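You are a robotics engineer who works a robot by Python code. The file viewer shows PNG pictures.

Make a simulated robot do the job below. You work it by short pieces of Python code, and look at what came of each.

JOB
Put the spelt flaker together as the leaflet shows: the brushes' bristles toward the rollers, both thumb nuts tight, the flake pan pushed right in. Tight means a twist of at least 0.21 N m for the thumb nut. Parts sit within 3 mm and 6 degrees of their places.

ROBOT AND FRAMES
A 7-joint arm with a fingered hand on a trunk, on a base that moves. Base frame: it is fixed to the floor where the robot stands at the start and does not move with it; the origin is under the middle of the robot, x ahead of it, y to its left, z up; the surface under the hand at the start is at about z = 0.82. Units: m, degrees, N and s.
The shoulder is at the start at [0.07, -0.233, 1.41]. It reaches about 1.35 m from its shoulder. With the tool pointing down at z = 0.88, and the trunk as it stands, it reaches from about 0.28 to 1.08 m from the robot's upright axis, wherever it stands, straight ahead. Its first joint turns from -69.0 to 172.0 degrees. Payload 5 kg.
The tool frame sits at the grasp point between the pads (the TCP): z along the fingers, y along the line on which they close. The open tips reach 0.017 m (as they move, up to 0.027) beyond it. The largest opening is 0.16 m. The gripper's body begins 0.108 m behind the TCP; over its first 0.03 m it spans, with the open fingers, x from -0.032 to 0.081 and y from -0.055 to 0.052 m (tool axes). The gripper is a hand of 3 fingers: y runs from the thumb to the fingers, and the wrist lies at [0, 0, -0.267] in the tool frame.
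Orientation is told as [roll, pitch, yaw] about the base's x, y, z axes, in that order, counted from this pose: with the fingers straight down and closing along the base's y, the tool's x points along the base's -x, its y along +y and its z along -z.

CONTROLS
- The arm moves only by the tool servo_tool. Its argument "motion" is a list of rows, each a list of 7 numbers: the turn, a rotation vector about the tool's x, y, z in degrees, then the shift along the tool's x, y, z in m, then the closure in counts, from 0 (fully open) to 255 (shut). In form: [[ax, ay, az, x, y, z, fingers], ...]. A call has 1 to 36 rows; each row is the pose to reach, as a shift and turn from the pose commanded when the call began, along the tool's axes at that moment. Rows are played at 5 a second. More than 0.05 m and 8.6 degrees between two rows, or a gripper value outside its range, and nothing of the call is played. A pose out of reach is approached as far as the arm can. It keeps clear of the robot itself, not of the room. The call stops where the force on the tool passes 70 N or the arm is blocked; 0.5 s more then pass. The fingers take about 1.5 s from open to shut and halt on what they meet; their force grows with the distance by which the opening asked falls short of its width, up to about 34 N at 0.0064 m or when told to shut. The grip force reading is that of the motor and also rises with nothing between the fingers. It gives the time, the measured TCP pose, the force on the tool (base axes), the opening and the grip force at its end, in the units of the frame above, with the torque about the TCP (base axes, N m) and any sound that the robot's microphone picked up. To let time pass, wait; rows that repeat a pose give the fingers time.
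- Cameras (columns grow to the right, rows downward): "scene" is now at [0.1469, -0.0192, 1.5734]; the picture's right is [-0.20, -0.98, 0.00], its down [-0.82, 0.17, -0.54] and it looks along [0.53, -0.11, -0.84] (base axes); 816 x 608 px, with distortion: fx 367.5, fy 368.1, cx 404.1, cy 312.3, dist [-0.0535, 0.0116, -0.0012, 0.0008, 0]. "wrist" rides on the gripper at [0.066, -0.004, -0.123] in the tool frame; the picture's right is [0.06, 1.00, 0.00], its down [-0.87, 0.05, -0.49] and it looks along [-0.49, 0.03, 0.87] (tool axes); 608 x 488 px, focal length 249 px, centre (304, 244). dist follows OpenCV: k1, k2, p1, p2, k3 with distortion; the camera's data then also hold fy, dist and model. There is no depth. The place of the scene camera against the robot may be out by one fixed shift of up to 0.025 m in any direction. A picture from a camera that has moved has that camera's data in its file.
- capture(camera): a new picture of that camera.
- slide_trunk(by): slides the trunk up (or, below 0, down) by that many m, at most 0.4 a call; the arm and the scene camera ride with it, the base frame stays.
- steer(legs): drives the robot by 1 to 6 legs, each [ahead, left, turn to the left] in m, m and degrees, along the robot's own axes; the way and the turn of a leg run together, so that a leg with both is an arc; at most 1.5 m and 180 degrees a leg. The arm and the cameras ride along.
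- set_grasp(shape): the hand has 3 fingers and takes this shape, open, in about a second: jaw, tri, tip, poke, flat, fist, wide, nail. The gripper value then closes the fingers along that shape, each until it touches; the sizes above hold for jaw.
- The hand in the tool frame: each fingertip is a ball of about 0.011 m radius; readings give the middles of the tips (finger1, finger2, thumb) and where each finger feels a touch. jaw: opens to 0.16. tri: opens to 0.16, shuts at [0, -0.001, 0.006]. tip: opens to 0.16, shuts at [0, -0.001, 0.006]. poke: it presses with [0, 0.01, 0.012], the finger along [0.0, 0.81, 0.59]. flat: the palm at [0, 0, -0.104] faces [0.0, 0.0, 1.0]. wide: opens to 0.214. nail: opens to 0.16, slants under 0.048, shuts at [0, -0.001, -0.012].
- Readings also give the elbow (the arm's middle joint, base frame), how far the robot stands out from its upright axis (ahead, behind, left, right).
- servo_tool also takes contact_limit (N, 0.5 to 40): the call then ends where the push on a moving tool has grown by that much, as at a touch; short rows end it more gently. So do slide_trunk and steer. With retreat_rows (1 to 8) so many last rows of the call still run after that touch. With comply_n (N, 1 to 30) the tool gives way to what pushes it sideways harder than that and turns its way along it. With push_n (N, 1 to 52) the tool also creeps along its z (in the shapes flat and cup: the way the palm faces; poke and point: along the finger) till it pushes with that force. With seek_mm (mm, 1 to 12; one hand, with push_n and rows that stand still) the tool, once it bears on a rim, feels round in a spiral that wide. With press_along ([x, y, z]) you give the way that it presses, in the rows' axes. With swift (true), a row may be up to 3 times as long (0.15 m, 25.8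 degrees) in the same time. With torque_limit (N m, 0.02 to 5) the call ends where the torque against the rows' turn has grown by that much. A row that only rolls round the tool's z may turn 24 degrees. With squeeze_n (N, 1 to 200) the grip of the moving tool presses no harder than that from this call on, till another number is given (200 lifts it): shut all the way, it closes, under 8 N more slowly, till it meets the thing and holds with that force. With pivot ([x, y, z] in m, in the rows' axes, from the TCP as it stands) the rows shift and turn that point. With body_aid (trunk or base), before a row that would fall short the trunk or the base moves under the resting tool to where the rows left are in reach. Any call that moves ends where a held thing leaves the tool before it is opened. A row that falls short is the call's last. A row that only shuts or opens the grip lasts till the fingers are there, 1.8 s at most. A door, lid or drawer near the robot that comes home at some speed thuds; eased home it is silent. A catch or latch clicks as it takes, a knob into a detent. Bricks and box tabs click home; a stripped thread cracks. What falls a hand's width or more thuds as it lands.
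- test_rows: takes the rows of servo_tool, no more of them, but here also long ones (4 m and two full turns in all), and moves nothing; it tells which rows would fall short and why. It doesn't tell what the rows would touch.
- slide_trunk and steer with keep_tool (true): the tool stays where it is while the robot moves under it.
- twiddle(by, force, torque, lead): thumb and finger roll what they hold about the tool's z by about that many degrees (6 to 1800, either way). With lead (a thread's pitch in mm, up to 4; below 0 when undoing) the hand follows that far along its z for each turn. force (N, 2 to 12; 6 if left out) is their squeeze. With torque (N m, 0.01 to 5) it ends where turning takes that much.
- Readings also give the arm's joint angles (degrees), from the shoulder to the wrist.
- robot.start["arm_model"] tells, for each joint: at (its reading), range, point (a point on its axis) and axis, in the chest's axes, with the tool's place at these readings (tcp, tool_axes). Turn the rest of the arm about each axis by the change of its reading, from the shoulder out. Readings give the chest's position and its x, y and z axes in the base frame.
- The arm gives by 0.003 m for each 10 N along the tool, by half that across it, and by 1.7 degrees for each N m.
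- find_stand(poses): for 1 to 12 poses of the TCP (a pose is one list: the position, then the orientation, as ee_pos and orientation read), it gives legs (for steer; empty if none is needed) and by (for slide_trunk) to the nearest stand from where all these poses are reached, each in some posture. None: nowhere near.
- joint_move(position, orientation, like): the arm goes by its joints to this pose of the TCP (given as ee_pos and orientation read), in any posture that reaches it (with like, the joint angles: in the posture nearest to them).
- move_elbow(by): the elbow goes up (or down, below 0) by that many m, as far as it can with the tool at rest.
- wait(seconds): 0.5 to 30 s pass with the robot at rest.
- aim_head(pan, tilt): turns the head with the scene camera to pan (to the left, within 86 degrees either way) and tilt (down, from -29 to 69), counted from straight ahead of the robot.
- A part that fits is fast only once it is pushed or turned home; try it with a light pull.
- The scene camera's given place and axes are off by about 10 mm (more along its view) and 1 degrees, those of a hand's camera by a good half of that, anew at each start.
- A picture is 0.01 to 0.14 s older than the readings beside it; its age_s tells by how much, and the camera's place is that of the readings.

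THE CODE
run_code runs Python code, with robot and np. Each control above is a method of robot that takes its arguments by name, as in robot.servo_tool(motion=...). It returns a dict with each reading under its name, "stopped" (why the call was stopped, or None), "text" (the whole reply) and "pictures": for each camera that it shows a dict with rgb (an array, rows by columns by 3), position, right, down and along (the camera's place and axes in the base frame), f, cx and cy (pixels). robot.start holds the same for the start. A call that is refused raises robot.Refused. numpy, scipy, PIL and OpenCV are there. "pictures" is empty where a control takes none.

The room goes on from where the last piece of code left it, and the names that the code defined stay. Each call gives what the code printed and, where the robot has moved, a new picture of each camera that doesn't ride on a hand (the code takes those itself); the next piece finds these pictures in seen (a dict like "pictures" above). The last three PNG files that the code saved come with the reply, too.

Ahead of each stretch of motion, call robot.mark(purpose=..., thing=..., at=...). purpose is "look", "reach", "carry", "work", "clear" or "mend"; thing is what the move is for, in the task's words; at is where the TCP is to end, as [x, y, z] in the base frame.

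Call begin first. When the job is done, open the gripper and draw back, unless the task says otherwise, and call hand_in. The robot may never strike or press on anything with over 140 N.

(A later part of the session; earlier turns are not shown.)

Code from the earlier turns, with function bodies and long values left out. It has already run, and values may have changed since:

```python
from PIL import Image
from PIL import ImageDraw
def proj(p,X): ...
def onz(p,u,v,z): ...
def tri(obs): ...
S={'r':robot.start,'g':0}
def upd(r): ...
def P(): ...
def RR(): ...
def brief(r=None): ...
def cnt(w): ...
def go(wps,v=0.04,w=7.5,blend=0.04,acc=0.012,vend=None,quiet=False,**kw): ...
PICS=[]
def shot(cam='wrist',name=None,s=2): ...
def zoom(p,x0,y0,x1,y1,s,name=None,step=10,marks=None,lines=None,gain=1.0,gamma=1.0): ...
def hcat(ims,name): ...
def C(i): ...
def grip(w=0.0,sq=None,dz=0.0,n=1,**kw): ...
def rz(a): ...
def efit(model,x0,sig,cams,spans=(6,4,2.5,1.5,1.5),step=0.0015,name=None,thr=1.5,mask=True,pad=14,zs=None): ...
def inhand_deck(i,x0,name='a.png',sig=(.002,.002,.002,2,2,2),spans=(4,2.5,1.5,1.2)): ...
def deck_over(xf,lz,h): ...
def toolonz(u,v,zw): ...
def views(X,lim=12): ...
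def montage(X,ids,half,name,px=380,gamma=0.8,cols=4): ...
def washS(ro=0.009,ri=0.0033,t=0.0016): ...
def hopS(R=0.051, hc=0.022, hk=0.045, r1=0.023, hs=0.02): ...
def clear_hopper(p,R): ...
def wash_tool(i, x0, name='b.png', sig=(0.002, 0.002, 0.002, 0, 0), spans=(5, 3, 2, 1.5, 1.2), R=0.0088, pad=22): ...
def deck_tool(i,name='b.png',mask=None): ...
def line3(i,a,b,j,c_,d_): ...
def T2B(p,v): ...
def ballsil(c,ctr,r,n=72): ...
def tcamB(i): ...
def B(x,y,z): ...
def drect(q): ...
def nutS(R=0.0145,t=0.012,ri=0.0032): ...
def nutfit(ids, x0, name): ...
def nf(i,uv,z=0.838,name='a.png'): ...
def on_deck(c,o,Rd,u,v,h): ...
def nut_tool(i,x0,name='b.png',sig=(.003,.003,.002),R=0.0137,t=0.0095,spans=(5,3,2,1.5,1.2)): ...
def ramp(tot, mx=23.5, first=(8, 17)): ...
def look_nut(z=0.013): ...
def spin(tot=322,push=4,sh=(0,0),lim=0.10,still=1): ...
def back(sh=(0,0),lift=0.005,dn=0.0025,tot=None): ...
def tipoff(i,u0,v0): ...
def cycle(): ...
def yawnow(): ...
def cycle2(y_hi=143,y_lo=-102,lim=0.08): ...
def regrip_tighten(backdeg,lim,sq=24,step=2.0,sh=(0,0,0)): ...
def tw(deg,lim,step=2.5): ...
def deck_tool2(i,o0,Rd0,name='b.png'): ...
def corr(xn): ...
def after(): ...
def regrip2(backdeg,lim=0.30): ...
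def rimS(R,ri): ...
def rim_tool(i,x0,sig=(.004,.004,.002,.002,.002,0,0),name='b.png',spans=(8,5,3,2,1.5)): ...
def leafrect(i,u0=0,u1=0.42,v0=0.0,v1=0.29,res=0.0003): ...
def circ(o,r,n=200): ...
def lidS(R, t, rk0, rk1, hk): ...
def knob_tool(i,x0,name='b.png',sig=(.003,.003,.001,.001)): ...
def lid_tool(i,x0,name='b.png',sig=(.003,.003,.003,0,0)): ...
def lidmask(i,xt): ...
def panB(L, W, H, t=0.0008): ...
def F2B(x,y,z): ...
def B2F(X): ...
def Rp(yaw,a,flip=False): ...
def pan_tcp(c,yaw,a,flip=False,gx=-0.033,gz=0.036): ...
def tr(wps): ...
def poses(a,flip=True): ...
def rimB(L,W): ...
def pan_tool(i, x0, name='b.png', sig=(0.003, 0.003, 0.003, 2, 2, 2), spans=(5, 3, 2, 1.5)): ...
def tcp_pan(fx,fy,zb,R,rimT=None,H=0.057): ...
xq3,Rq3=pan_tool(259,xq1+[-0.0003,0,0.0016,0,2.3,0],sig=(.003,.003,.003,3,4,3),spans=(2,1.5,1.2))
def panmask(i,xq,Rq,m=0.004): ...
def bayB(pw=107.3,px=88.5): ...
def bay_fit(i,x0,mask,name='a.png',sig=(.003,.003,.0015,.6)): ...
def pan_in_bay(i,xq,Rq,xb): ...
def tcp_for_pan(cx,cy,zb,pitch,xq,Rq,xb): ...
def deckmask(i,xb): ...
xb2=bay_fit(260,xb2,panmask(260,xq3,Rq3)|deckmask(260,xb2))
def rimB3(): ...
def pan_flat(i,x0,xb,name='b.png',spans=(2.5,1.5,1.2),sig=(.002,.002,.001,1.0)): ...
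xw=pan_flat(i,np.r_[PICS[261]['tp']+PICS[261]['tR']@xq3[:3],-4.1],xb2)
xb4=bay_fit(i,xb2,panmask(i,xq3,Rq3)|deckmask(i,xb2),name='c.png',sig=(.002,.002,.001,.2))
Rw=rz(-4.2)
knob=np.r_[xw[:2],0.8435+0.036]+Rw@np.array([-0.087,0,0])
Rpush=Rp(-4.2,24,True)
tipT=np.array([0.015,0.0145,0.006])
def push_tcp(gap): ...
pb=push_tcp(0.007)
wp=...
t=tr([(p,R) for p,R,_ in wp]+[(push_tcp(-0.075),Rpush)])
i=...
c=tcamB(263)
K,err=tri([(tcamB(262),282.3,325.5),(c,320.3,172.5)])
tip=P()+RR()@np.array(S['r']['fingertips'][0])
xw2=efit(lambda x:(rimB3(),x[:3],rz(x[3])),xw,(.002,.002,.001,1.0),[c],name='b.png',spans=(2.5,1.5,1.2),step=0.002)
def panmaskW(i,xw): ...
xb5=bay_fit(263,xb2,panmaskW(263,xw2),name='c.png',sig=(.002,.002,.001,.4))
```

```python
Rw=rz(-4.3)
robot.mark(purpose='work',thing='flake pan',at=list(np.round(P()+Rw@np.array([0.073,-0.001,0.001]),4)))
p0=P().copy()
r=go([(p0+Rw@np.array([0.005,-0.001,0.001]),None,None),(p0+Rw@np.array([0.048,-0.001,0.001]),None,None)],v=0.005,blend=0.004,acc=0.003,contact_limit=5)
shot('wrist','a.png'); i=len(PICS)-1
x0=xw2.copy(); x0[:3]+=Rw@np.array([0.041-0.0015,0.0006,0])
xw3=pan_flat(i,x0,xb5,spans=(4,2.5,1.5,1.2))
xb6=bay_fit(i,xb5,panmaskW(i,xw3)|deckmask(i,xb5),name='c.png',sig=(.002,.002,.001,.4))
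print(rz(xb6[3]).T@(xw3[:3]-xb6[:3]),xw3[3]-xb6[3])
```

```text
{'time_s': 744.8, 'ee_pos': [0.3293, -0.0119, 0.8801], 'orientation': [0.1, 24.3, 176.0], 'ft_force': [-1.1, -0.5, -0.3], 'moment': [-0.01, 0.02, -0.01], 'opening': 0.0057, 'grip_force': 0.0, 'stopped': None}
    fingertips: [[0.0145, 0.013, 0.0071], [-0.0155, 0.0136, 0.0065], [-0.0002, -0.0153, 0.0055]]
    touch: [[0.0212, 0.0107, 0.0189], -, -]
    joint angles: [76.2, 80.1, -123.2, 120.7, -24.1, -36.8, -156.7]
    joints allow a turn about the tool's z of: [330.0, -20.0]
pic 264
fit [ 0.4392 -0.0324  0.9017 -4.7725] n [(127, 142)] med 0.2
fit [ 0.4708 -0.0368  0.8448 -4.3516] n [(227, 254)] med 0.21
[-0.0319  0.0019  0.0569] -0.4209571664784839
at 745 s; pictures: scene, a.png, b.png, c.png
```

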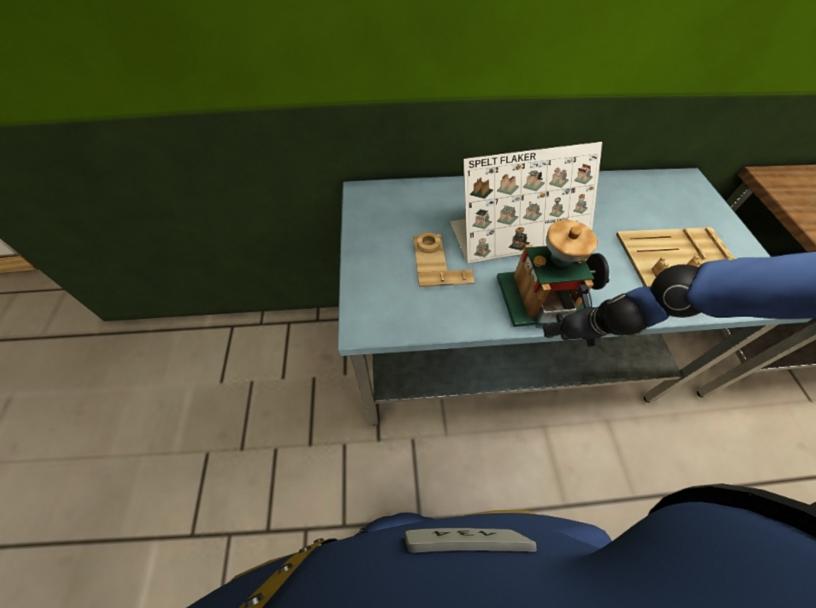

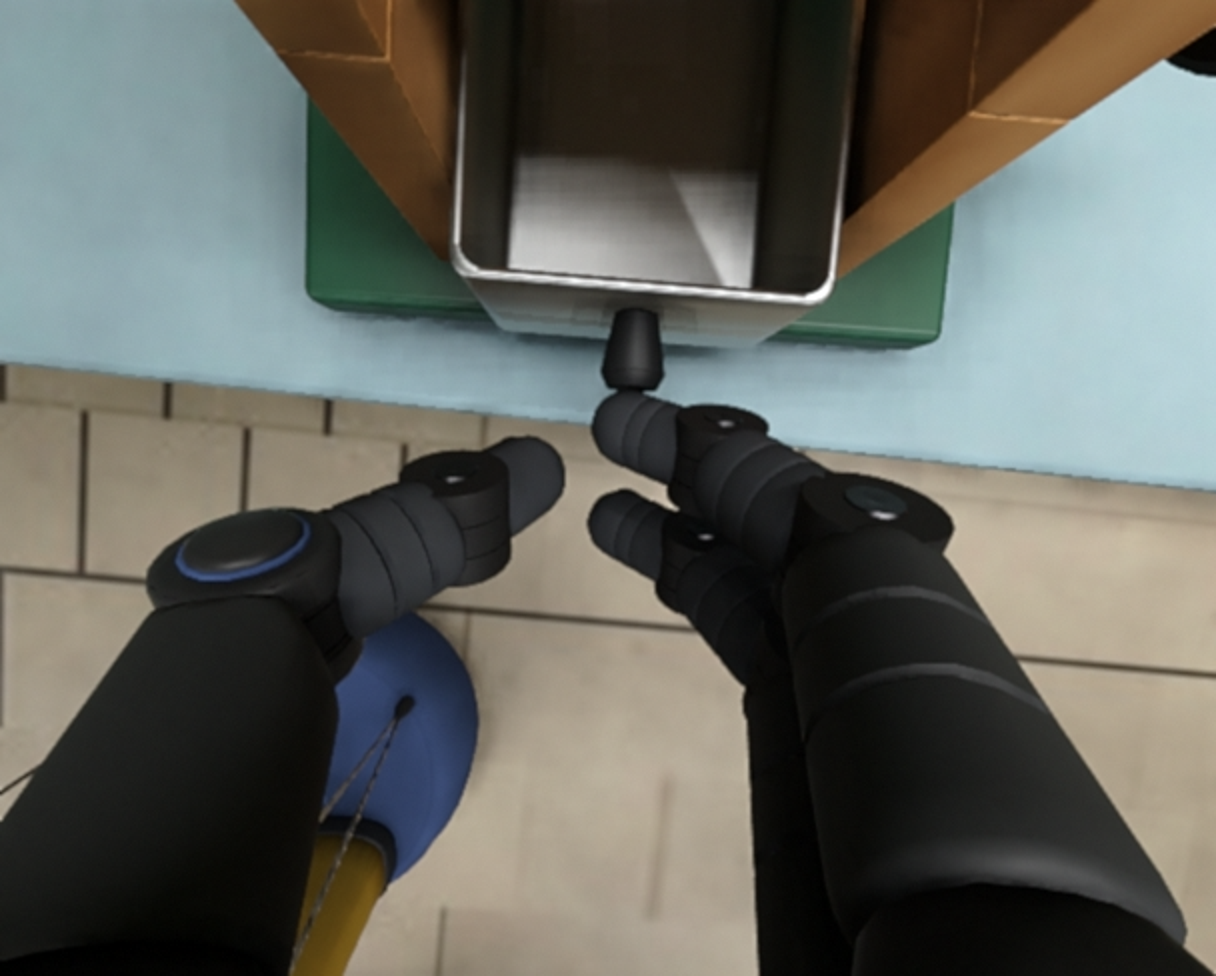

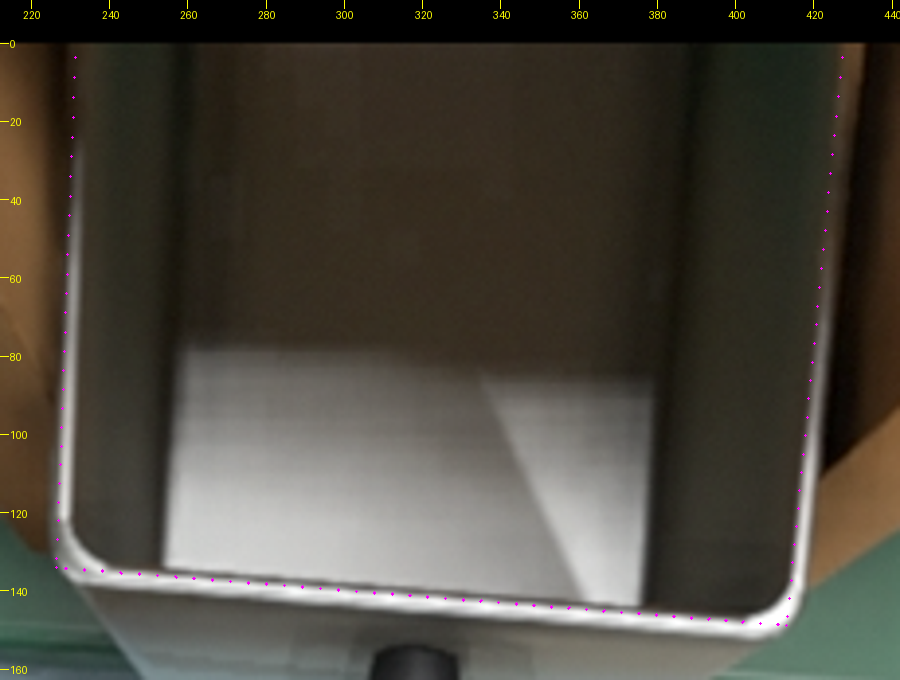

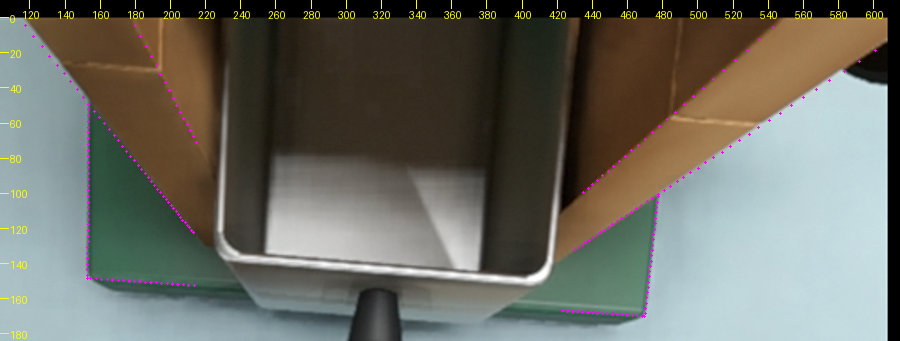

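```python
p1=P().copy()
r=go([(p1+Rw@np.array([0.022,-0.0007,0]),None,None)],v=0.005,acc=0.003,vend=0.003,contact_limit=6,quiet=True)
if not r['stopped']:
    r=go([(p1+Rw@np.array([0.040,-0.0009,0]),None,None)],v=0.002,acc=0.002,contact_limit=5)
print('went',Rw.T@(P()-p1)*1000, [l for l in r['text'].split('\n') if 'sound' in l or 'heard' in l])
shot('wrist','a.png'); i=len(PICS)-1
x0=xw3.copy(); x0[:3]+=P()-p1+Rw@np.array([0,-0.0006,0])
xw4=pan_flat(i,x0,xb6,spans=(2.5,1.5,1.2))
xb7=bay_fit(i,xb6,panmaskW(i,xw4)|deckmask(i,xb6),name='c.png',sig=(.002,.002,.001,.4))
print(rz(xb7[3]).T@(xw4[:3]-xb7[:3]),xw4[3]-xb7[3])
```

```text
{'time_s': 748.1, 'ee_pos': [0.3569, -0.0151, 0.8794], 'orientation': [0.1, 24.1, 175.9], 'ft_force': [-3.1, 0.0, 0.4], 'moment': [0.04, 0.02, -0.03], 'opening': 0.006, 'grip_force': 0.0, 'stopped': "stopped in row 6: the force on the tool changed by as much as was asked; the commanded pose now lies on the row's line, as far along as the tool got"}
    fingertips: [[0.0157, 0.0128, 0.0062], [-0.0155, 0.0136, 0.0065], [-0.0002, -0.0153, 0.0055]]
    touch: [[0.0216, 0.0111, 0.0189], -, -]
    joint angles: [76.6, 78.4, -121.6, 118.2, -26.5, -34.9, -154.9]
    joints allow a turn about the tool's z of: [330.0, -20.0]
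    stopped in row 6: the force on the tool changed by as much as was asked; the commanded pose now lies on the row's line, as far along as the tool got
went [27.7622 -1.1216 -0.7   ] []
pic 265
fit [ 0.4665 -0.0358  0.9017 -4.3231] n [(94, 110)] med 0.18
fit [ 0.4709 -0.0366  0.8445 -5.08  ] n [(243, 397)] med 0.19
[-0.0044  0.0004  0.0572] 0.7568904187392045
at 748 s; pictures: scene, a.png, b.png, c.png
```

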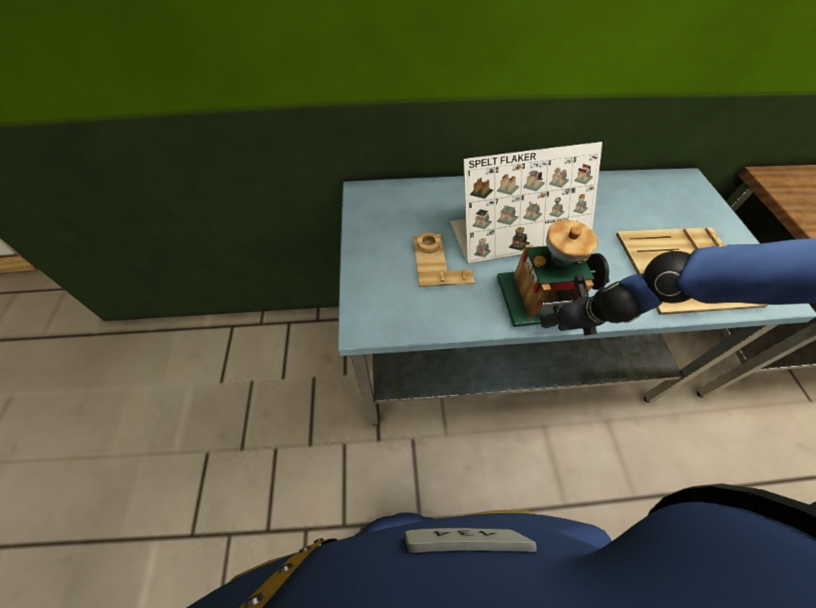

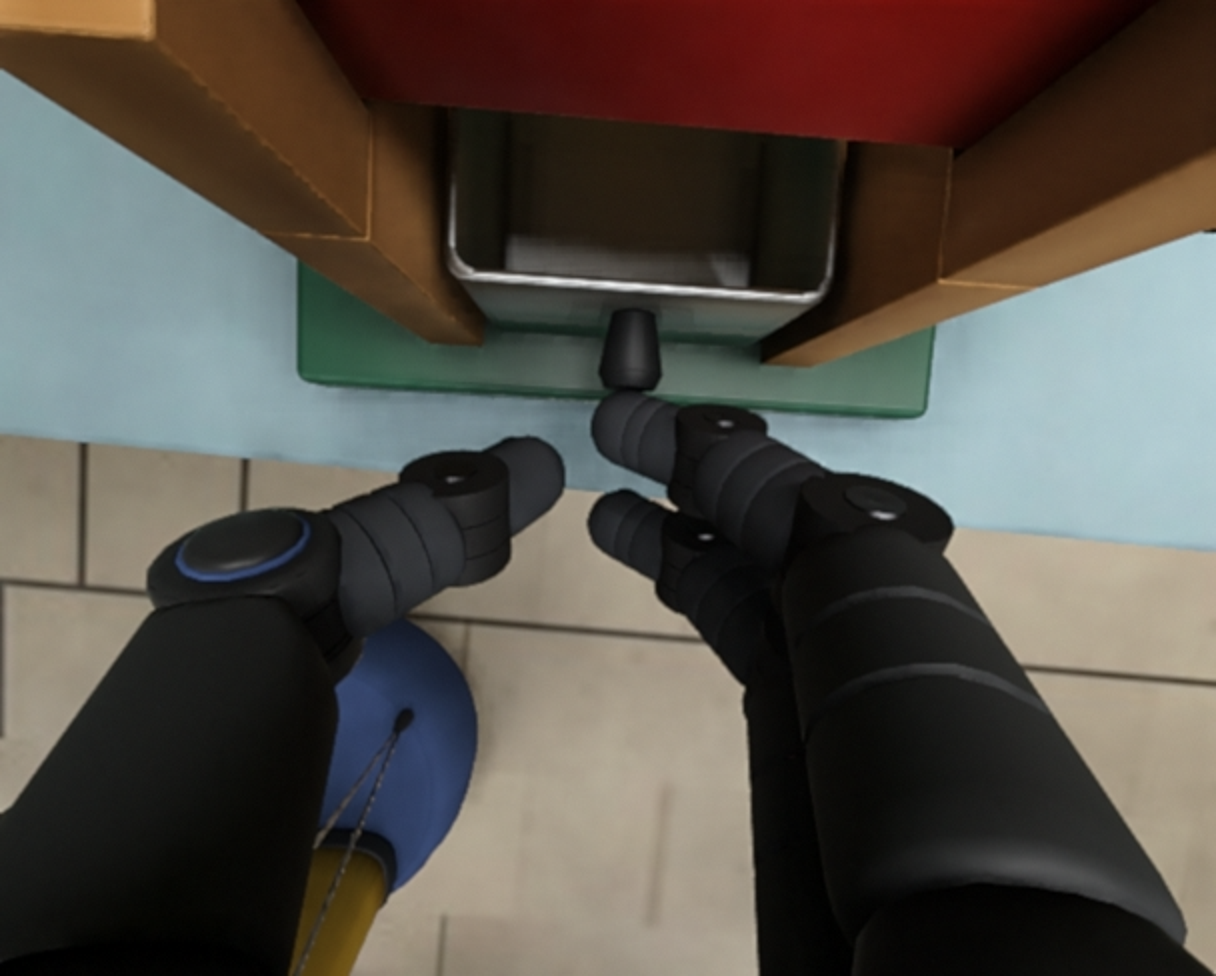

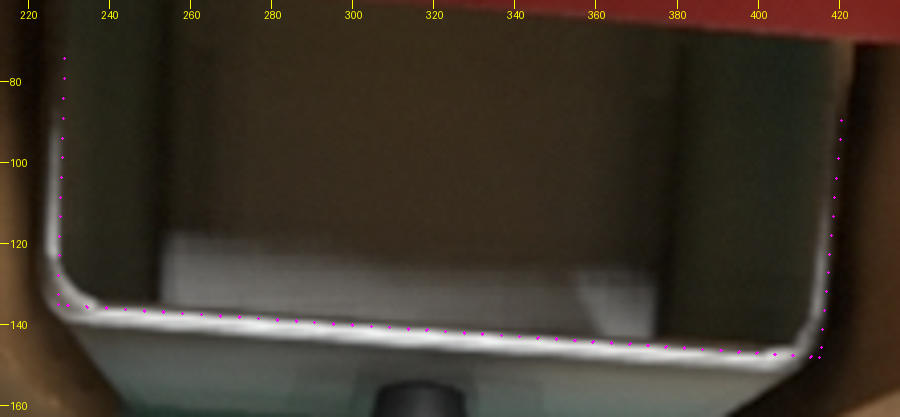

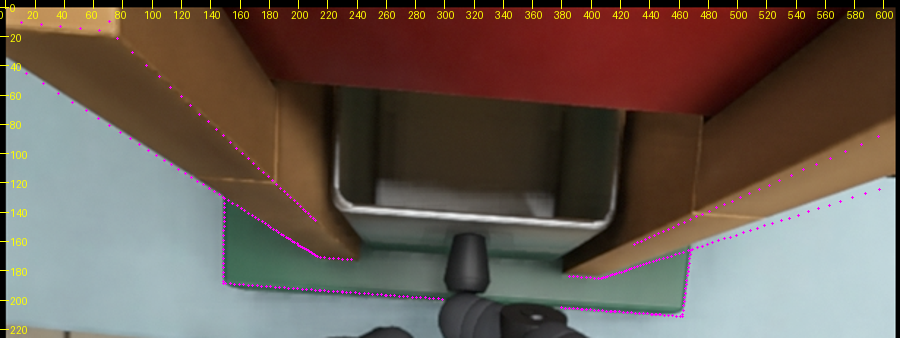

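```python
xb8=bay_fit(265,np.r_[xb7[:3]+[0.0015,0,-0.0005],-4.35],panmaskW(265,xw4)|deckmask(265,xb6),name='c.png',sig=(.002,.002,.001,.15))
print(rz(xb8[3]).T@(xw4[:3]-xb8[:3]),xw4[3]-xb8[3])
zoom(PICS[265],200,110,440,200,6,'a.png',gamma=0.6)
# rear wall in early pictures
Xr=F2B(0.062,0,0.90); vs=views(Xr,200); ids=[v[1] for v in vs if v[1]<45]; print(ids)
ims=[]
for i in (22,73,86,40):
    c=C(i); L=[proj(c,np.array([F2B(0.062,-0.047,0.844),F2B(0.062,0.047,0.844),F2B(0.062,0.047,0.925),F2B(0.062,-0.047,0.925),F2B(0.062,-0.047,0.844)])),proj(c,np.array([F2B(0.074,-0.047,0.925),F2B(0.074,0.047,0.925)]))]
    uv=np.vstack(L); lo=(uv.min(0)-25).astype(int); hi=(uv.max(0)+25).astype(int)
    ims.append(zoom(PICS[i],lo[0],lo[1],hi[0],hi[1],min(370/(hi-lo)[0],700/(hi-lo)[1]),gamma=0.6,lines=L,step=20))
hcat(ims,'b.png')
```

```text
fit [ 0.472  -0.036   0.8446 -4.389 ] n [(361, 426)] med 0.28
[-0.0055 -0.0002  0.057 ] 0.06585971879381347
[40, 41, 39, 38, 14, 42, 16, 34, 7, 2, 35, 0, 44, 43]
at 748 s; pictures: c.png, a.png, b.png
```

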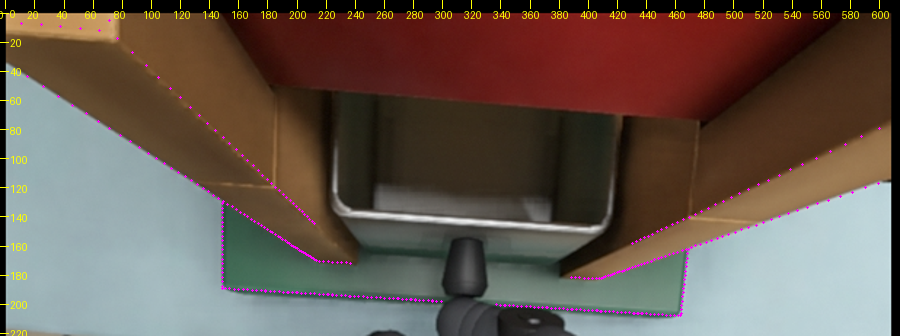

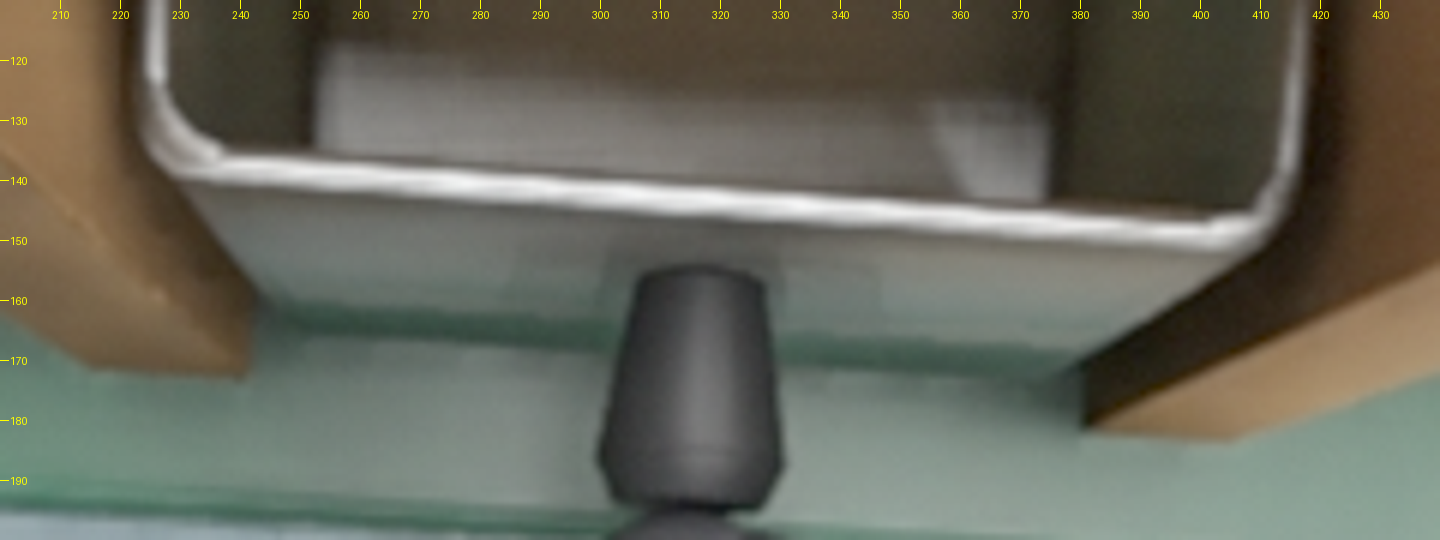

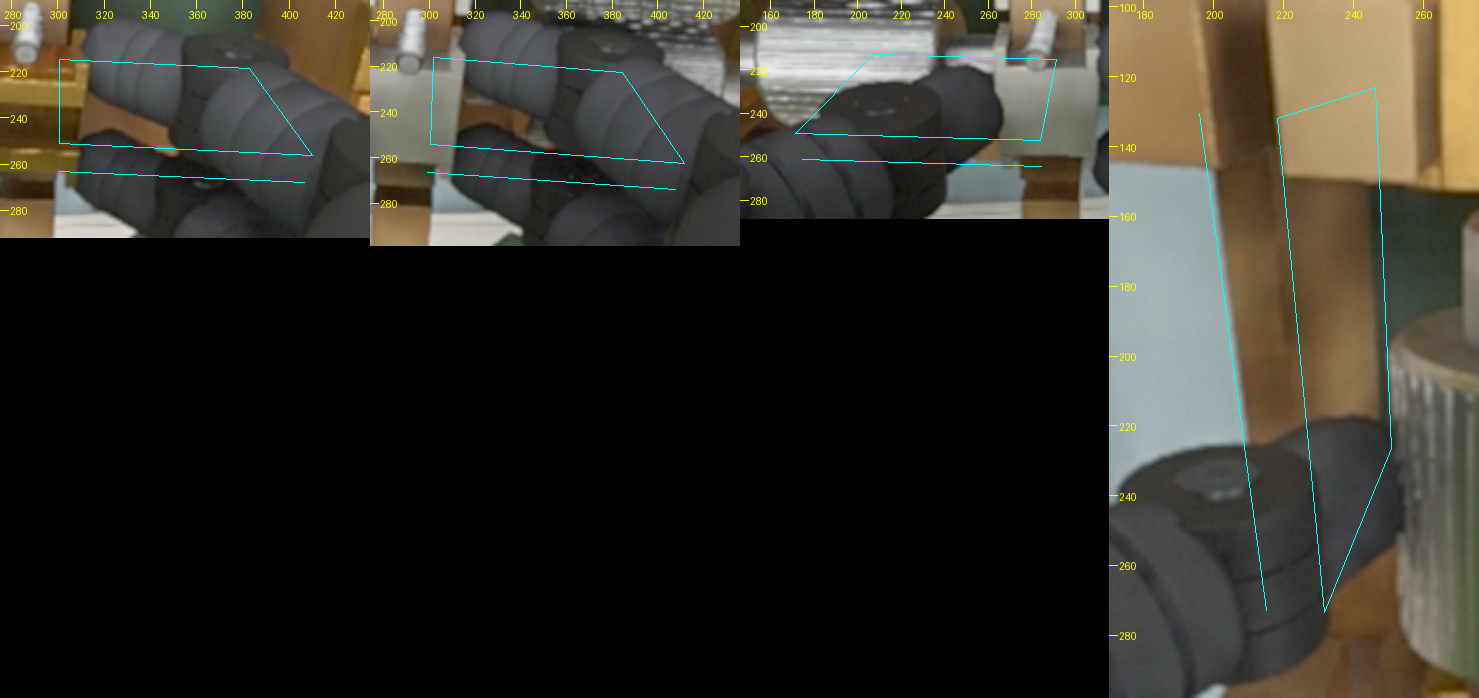

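```python
ims=[]
for i in (38,39,41,42,14,16,34,7,43,44,47,49):
    c=C(i); L=[proj(c,np.array([F2B(0.062,-0.047,0.844),F2B(0.062,0.047,0.844),F2B(0.062,0.047,0.925),F2B(0.062,-0.047,0.925),F2B(0.062,-0.047,0.844)])),proj(c,np.array([F2B(0.074,-0.047,0.925),F2B(0.074,0.047,0.925)]))]
    uv=np.vstack(L); ce=(uv.min(0)+uv.max(0))/2; h=int((uv.max(0)-uv.min(0)).max()/2+15)
    im=zoom(PICS[i],int(ce[0])-h,int(ce[1])-h,int(ce[0])+h,int(ce[1])+h,380/(2*h),gamma=0.6,lines=L,step=20); ImageDraw.Draw(im).text((350,360),str(i),fill=(255,0,0)); ims.append(im)
o_=Image.new('RGB',(380*4,380*3))
for k,im in enumerate(ims): o_.paste(im,(380*(k%4),380*(k//4)))
o_.save('a.png')
```

```text
at 748 s; pictures: a.png
```

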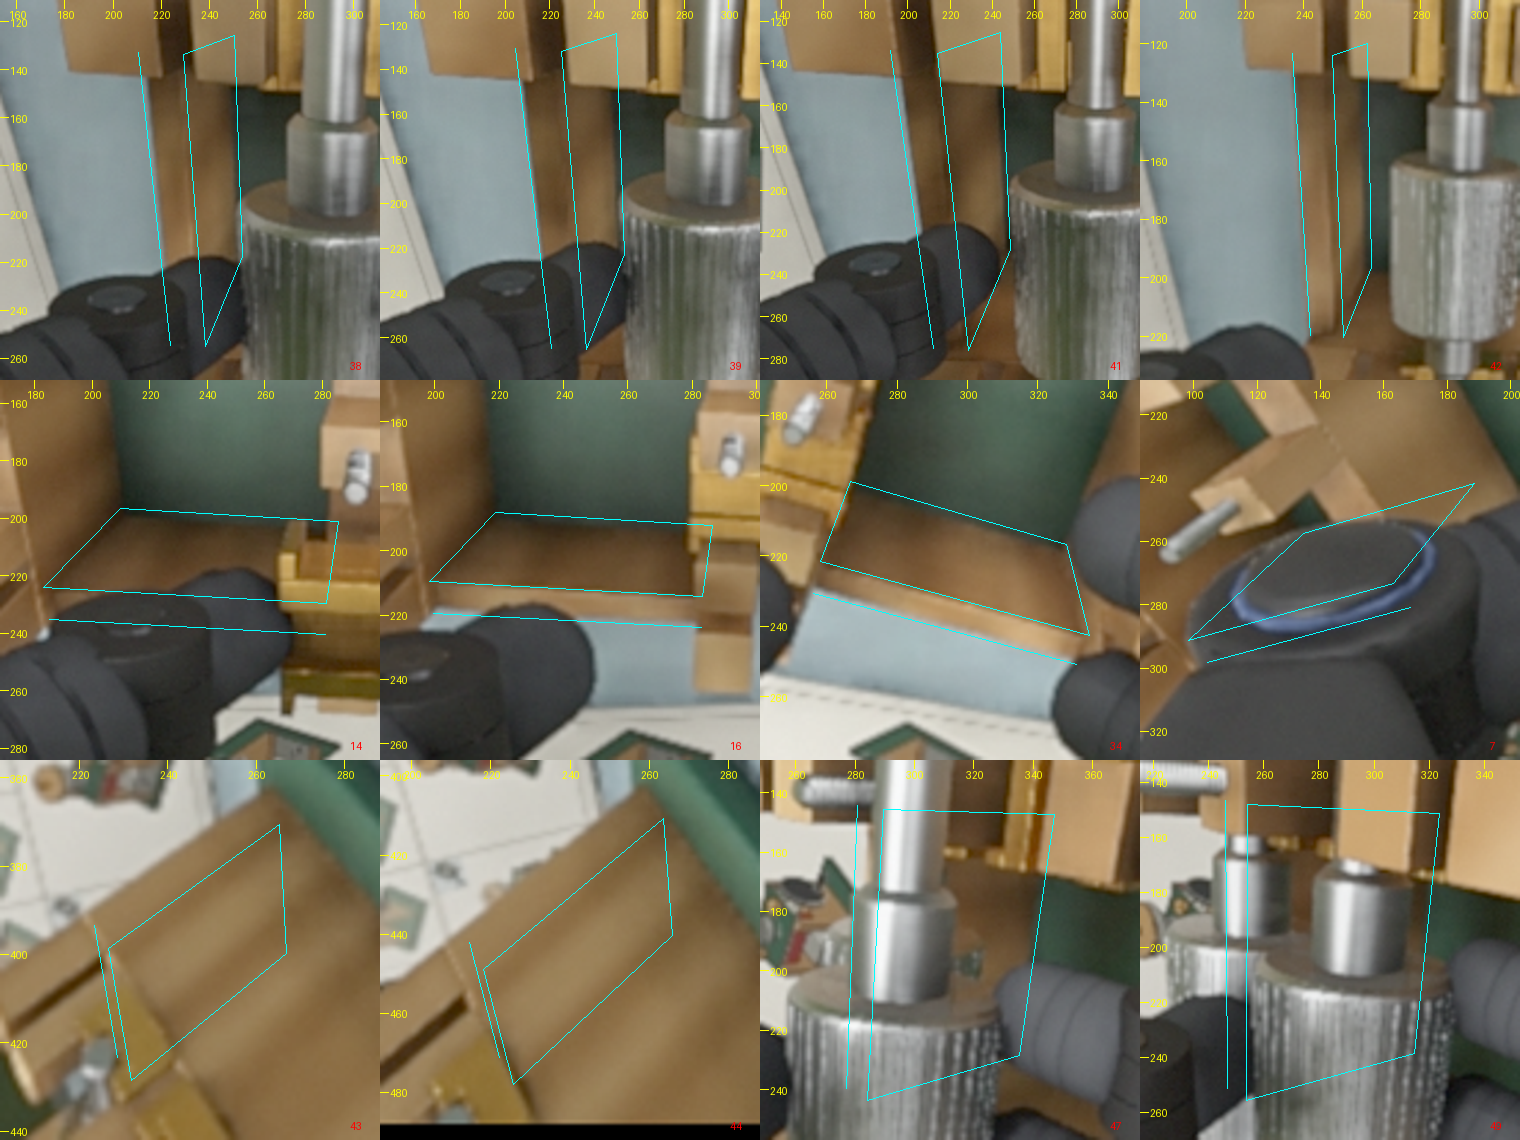

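```python
hcat([zoom(PICS[47],295,175,340,220,10,gamma=0.6),zoom(PICS[48],280,175,325,220,10,gamma=0.6),zoom(PICS[34],260,195,340,250,7,gamma=0.6)],'b.png')
dT=RR().T@Rw@np.array([1,0,0]); p2=P().copy()
r=upd(robot.servo_tool(motion=[[0,0,0,0,0,0,S['g']]]*6,push_n=10,press_along=[float(v) for v in dT])); brief(r)
print('went',Rw.T@(P()-p2)*1000); print([l for l in r['text'].split('\n') if 'sound' in l or 'heard' in l])
shot('wrist','a.png'); i=len(PICS)-1
xw5=pan_flat(i,xw4,xb8,spans=(2.5,1.5,1.2),name=None)
xb9=bay_fit(i,xb8,panmaskW(i,xw5)|deckmask(i,xb8),name='c.png',sig=(.002,.002,.001,.15))
print(rz(xb9[3]).T@(xw5[:3]-xb9[:3]),xw5[3]-xb9[3])
```

```text
{'time_s': 749.4, 'ee_pos': [0.3581, -0.0155, 0.8788], 'orientation': [0.1, 23.7, 175.7], 'ft_force': [-11.0, 0.0, -1.0], 'moment': [0.01, 0.1, -0.16], 'opening': 0.0065, 'grip_force': 0.0, 'stopped': None}
    mean force: [-8.0, 0.09, -0.51]
    fingertips: [[0.0157, 0.0128, 0.0062], [-0.0155, 0.0136, 0.0065], [-0.0002, -0.0153, 0.0055]]
    touch: [[0.0212, 0.0103, 0.0178], -, -]
    joint angles: [76.6, 78.0, -121.5, 117.9, -27.1, -34.7, -154.3]
    joints allow a turn about the tool's z of: [330.0, -20.0]
went [ 1.2266 -0.3089 -0.6   ]
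[]
pic 266
fit [ 0.4673 -0.0364  0.902  -4.4252] n [(94, 110)] med 0.18
fit [ 0.4726 -0.0362  0.845  -4.4421] n [(354, 418)] med 0.29
[-0.0052 -0.0006  0.057 ] 0.01690132971555869
at 749 s; pictures: scene, b.png, a.png, c.png
```

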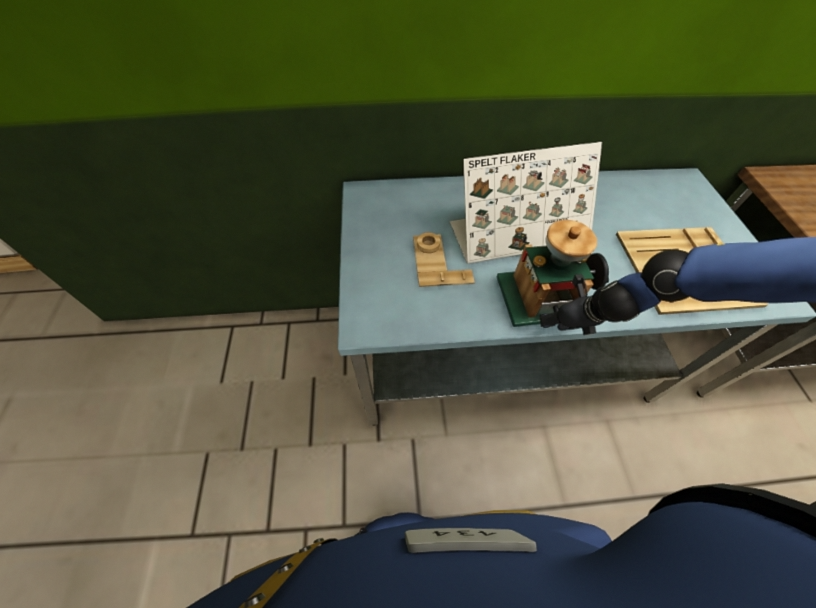

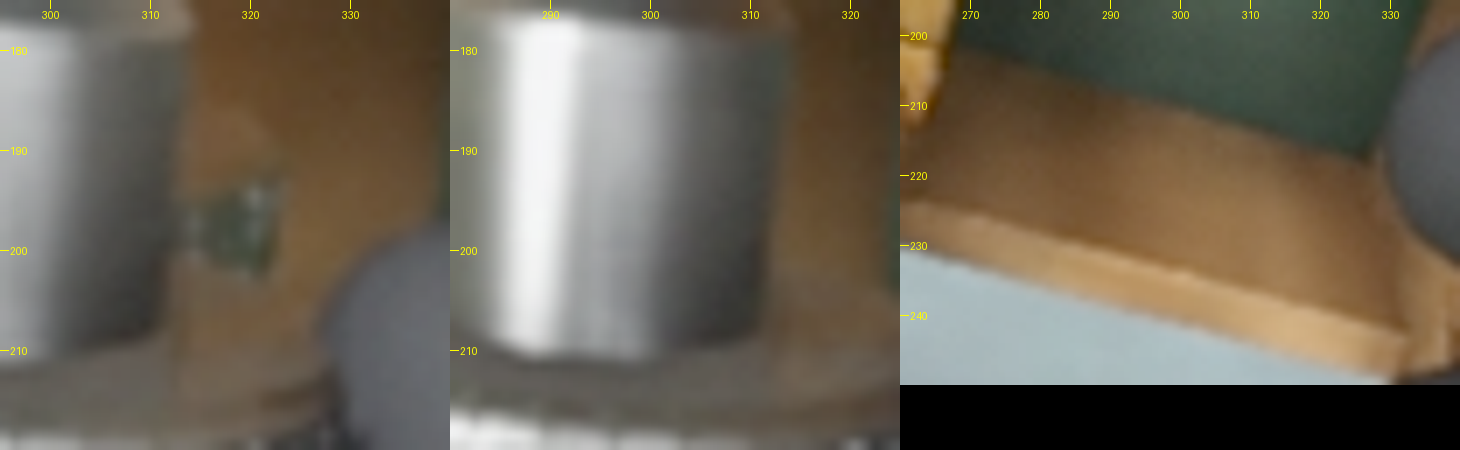

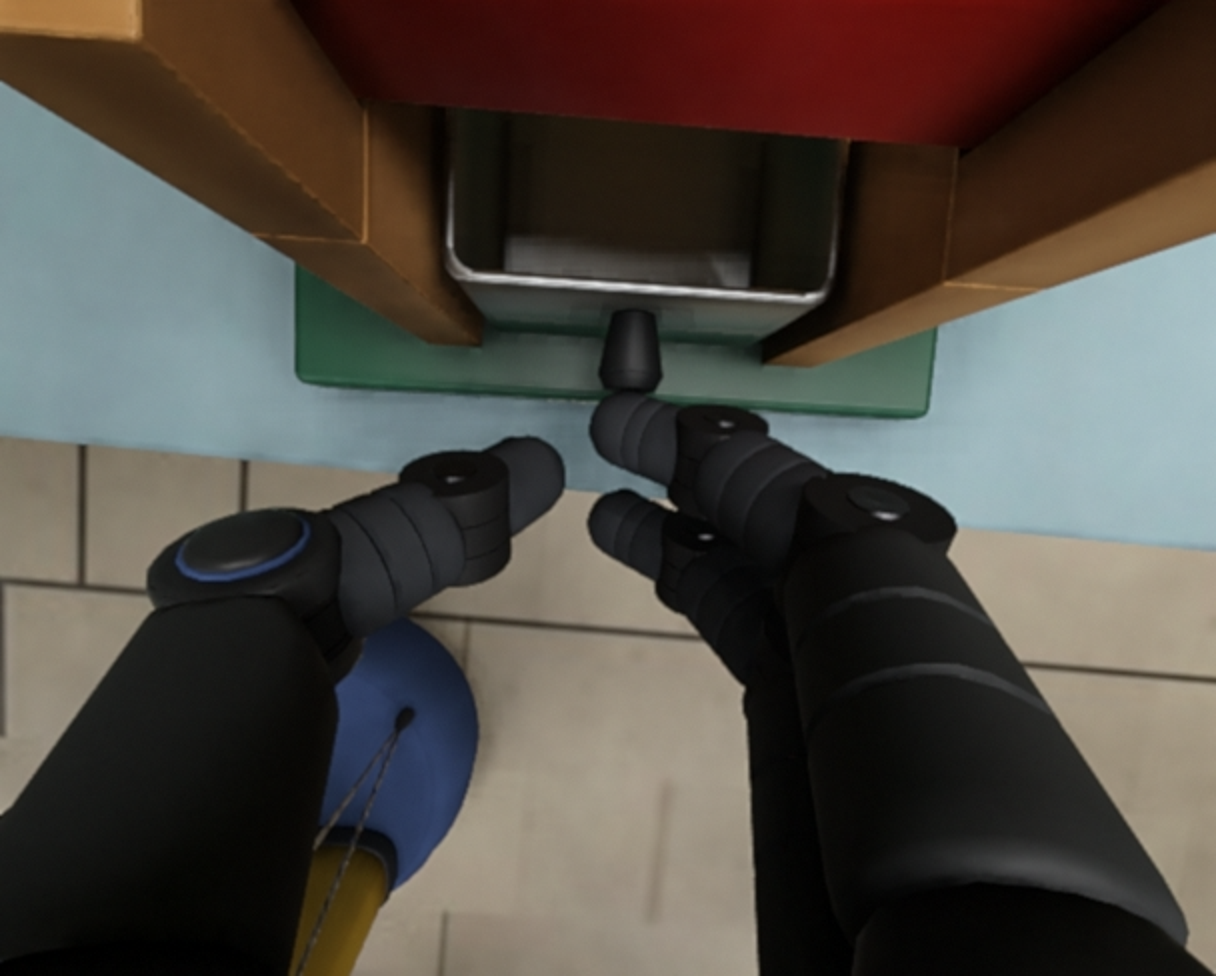

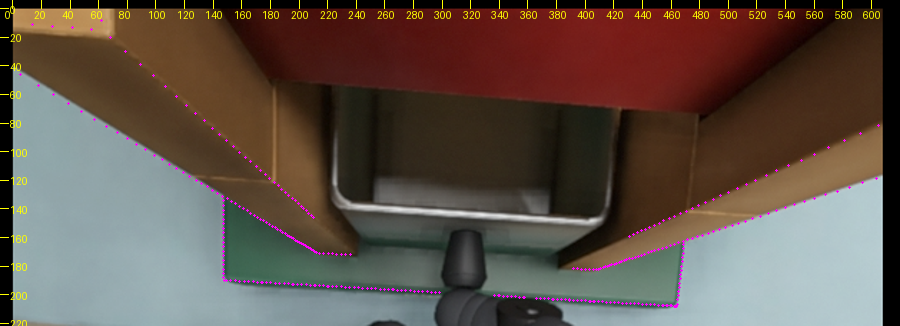

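```python
pe=P()+Rw@np.array([-0.11,-0.01,0.07]); Re=Rp(-8,18,True)
wp=[(P()+Rw@np.array([-0.03,0,0.002]),None,cnt(0.03)),(pe,Re,0)]
t=tr([(wp[0][0],RR()),(pe,Re)]); print(t)
robot.mark(purpose='clear',thing='flake pan',at=list(np.round(pe,4)))
if t.startswith('every'):
    r=go(wp,v=0.025,blend=0.02,acc=0.005)
    shot('wrist','a.png'); iw=len(PICS)-1
    shot('scene'); isn=len(PICS)-1
    zoom(PICS[isn],480,205,630,345,7,'b.png',step=0,gamma=0.8)
```

```text
every row is in reach
{'time_s': 751.9, 'ee_pos': [0.2508, -0.0168, 0.9496], 'orientation': [-0.1, 18.6, 172.3], 'ft_force': [-0.1, 0.0, -0.3], 'moment': [0.02, 0.0, 0.0], 'opening': 0.1207, 'grip_force': 0.0, 'stopped': None}
    fingertips: [[0.0159, 0.0743, 0.0079], [-0.0149, 0.0745, 0.0075], [0.0002, -0.0766, 0.0047]]
    joint angles: [78.3, 89.3, -117.0, 130.6, -41.9, -35.8, -146.6]
    joints allow a turn about the tool's z of: [320.0, -20.0]
pic 267
pic 268
at 752 s; pictures: scene, a.png, b.png
```

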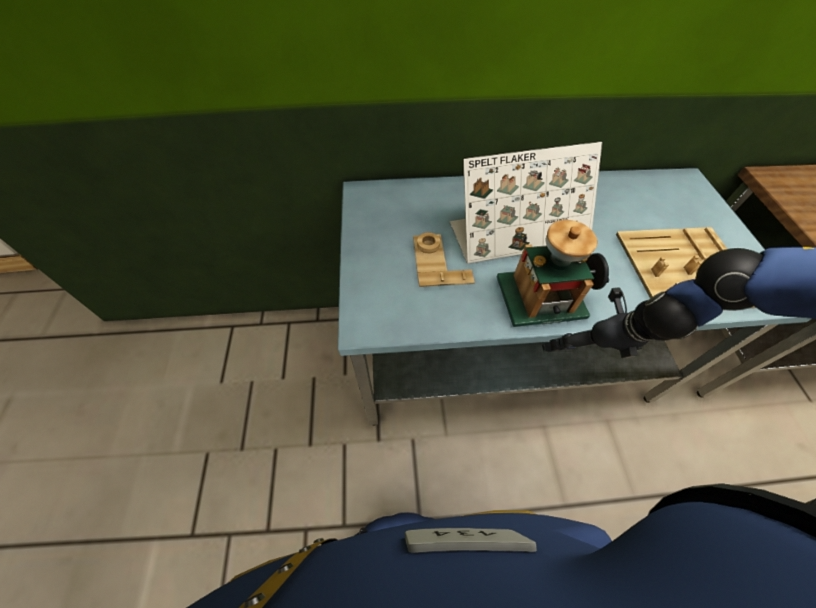

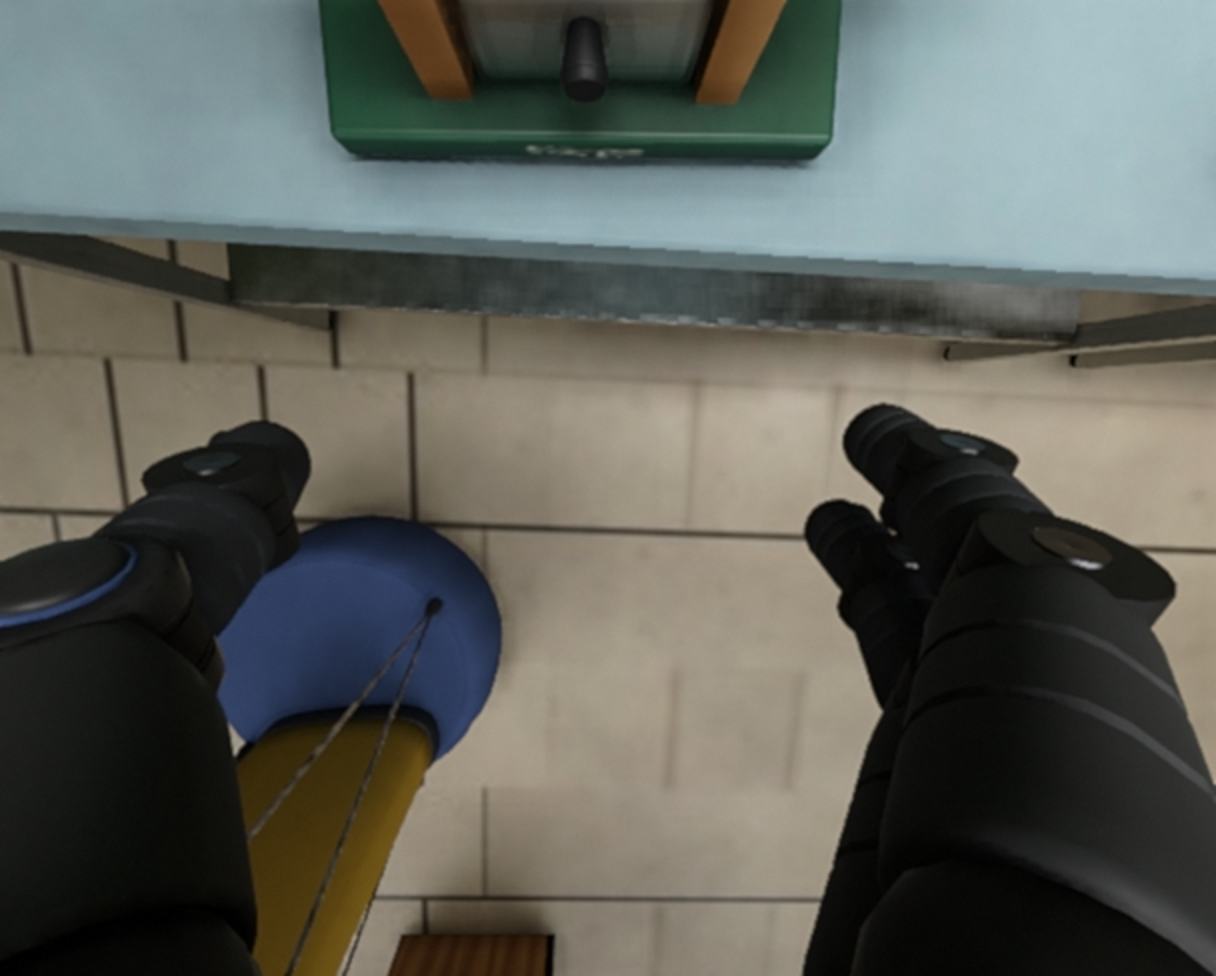

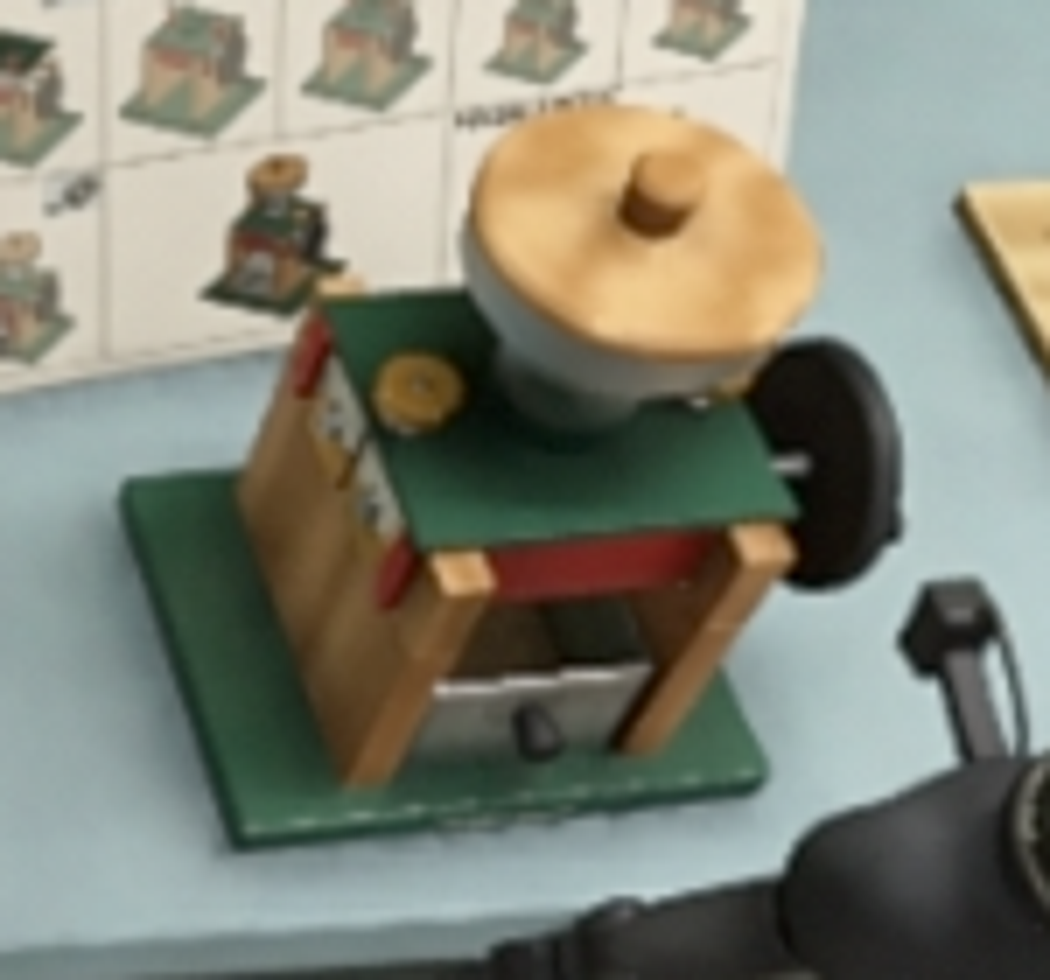

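```python
c=tcamB(267)
pts={'cheekL in':(236,49.5),'cheekR in':(348.5,51.5),'pan bottom L':(255,40),'pan bottom R':(330,41.5)}
zoom(PICS[267],200,0,390,90,7.5,'a.png',gamma=0.6)
for k,(u,v) in pts.items(): print(k,B2F(onz(c,u,v,0.844))*1000)
print(views(np.array([0.66,0.085,0.86]),60)[12:])
hcat([leafrect(243,0.0,0.095,0.0,0.09,0.00012),leafrect(253,0.11,0.205,0.0,0.09,0.00014)],'b.png')
```

```text
cheekL in [-76.1932  50.4163 844.    ]
cheekR in [-76.4699 -45.0903 844.    ]
pan bottom L [-68.8993  34.183  844.    ]
pan bottom R [-69.1389 -29.0836 844.    ]
[(0.122, 157, 80, 92), (0.125, 147, 123, 37), (0.177, 158, 156, 104), (0.215, 124, 197, 315), (0.215, 125, 199, 316), (0.275, 238, 160, 326), (0.275, 239, 160, 325), (0.304, 240, 179, 294), (0.307, 237, 181, 293), (0.309, 232, 506, 93), (0.312, 225, 501, 110), (0.313, 222, 500, 110), (0.313, 228, 502, 115), (0.314, 231, 503, 117), (0.316, 236, 500, 130), (0.322, 219, 493, 126), (0.324, 209, 492, 126), (0.324, 217, 494, 131), (0.324, 235, 489, 174), (0.326, 215, 490, 139), (0.327, 207, 488, 131), (0.327, 213, 488, 147), (0.33, 211, 487, 154), (0.348, 139, 231, 309), (0.351, 138, 232, 307), (0.354, 137, 233, 304), (0.359, 136, 234, 301), (0.361, 123, 139, 287), (0.362, 135, 236, 298), (0.366, 65, 345, 329), (0.366, 66, 345, 329), (0.369, 33, 347, 324), (0.37, 184, 24, 109), (0.371, 31, 346, 321), (0.371, 186, 26, 107), (0.372, 32, 346, 322), (0.372, 188, 23, 108), (0.372, 191, 38, 178), (0.373, 64, 344, 323), (0.373, 244, 489, 126), (0.376, 30, 345, 322), (0.376, 63, 345, 322), (0.376, 243, 487, 126), (0.381, 190, 47, 172), (0.384, 193, 71, 228), (0.386, 196, 85, 247), (0.386, 197, 85, 247), (0.393, 242, 475, 124)]
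at 752 s; pictures: a.png, b.png
```

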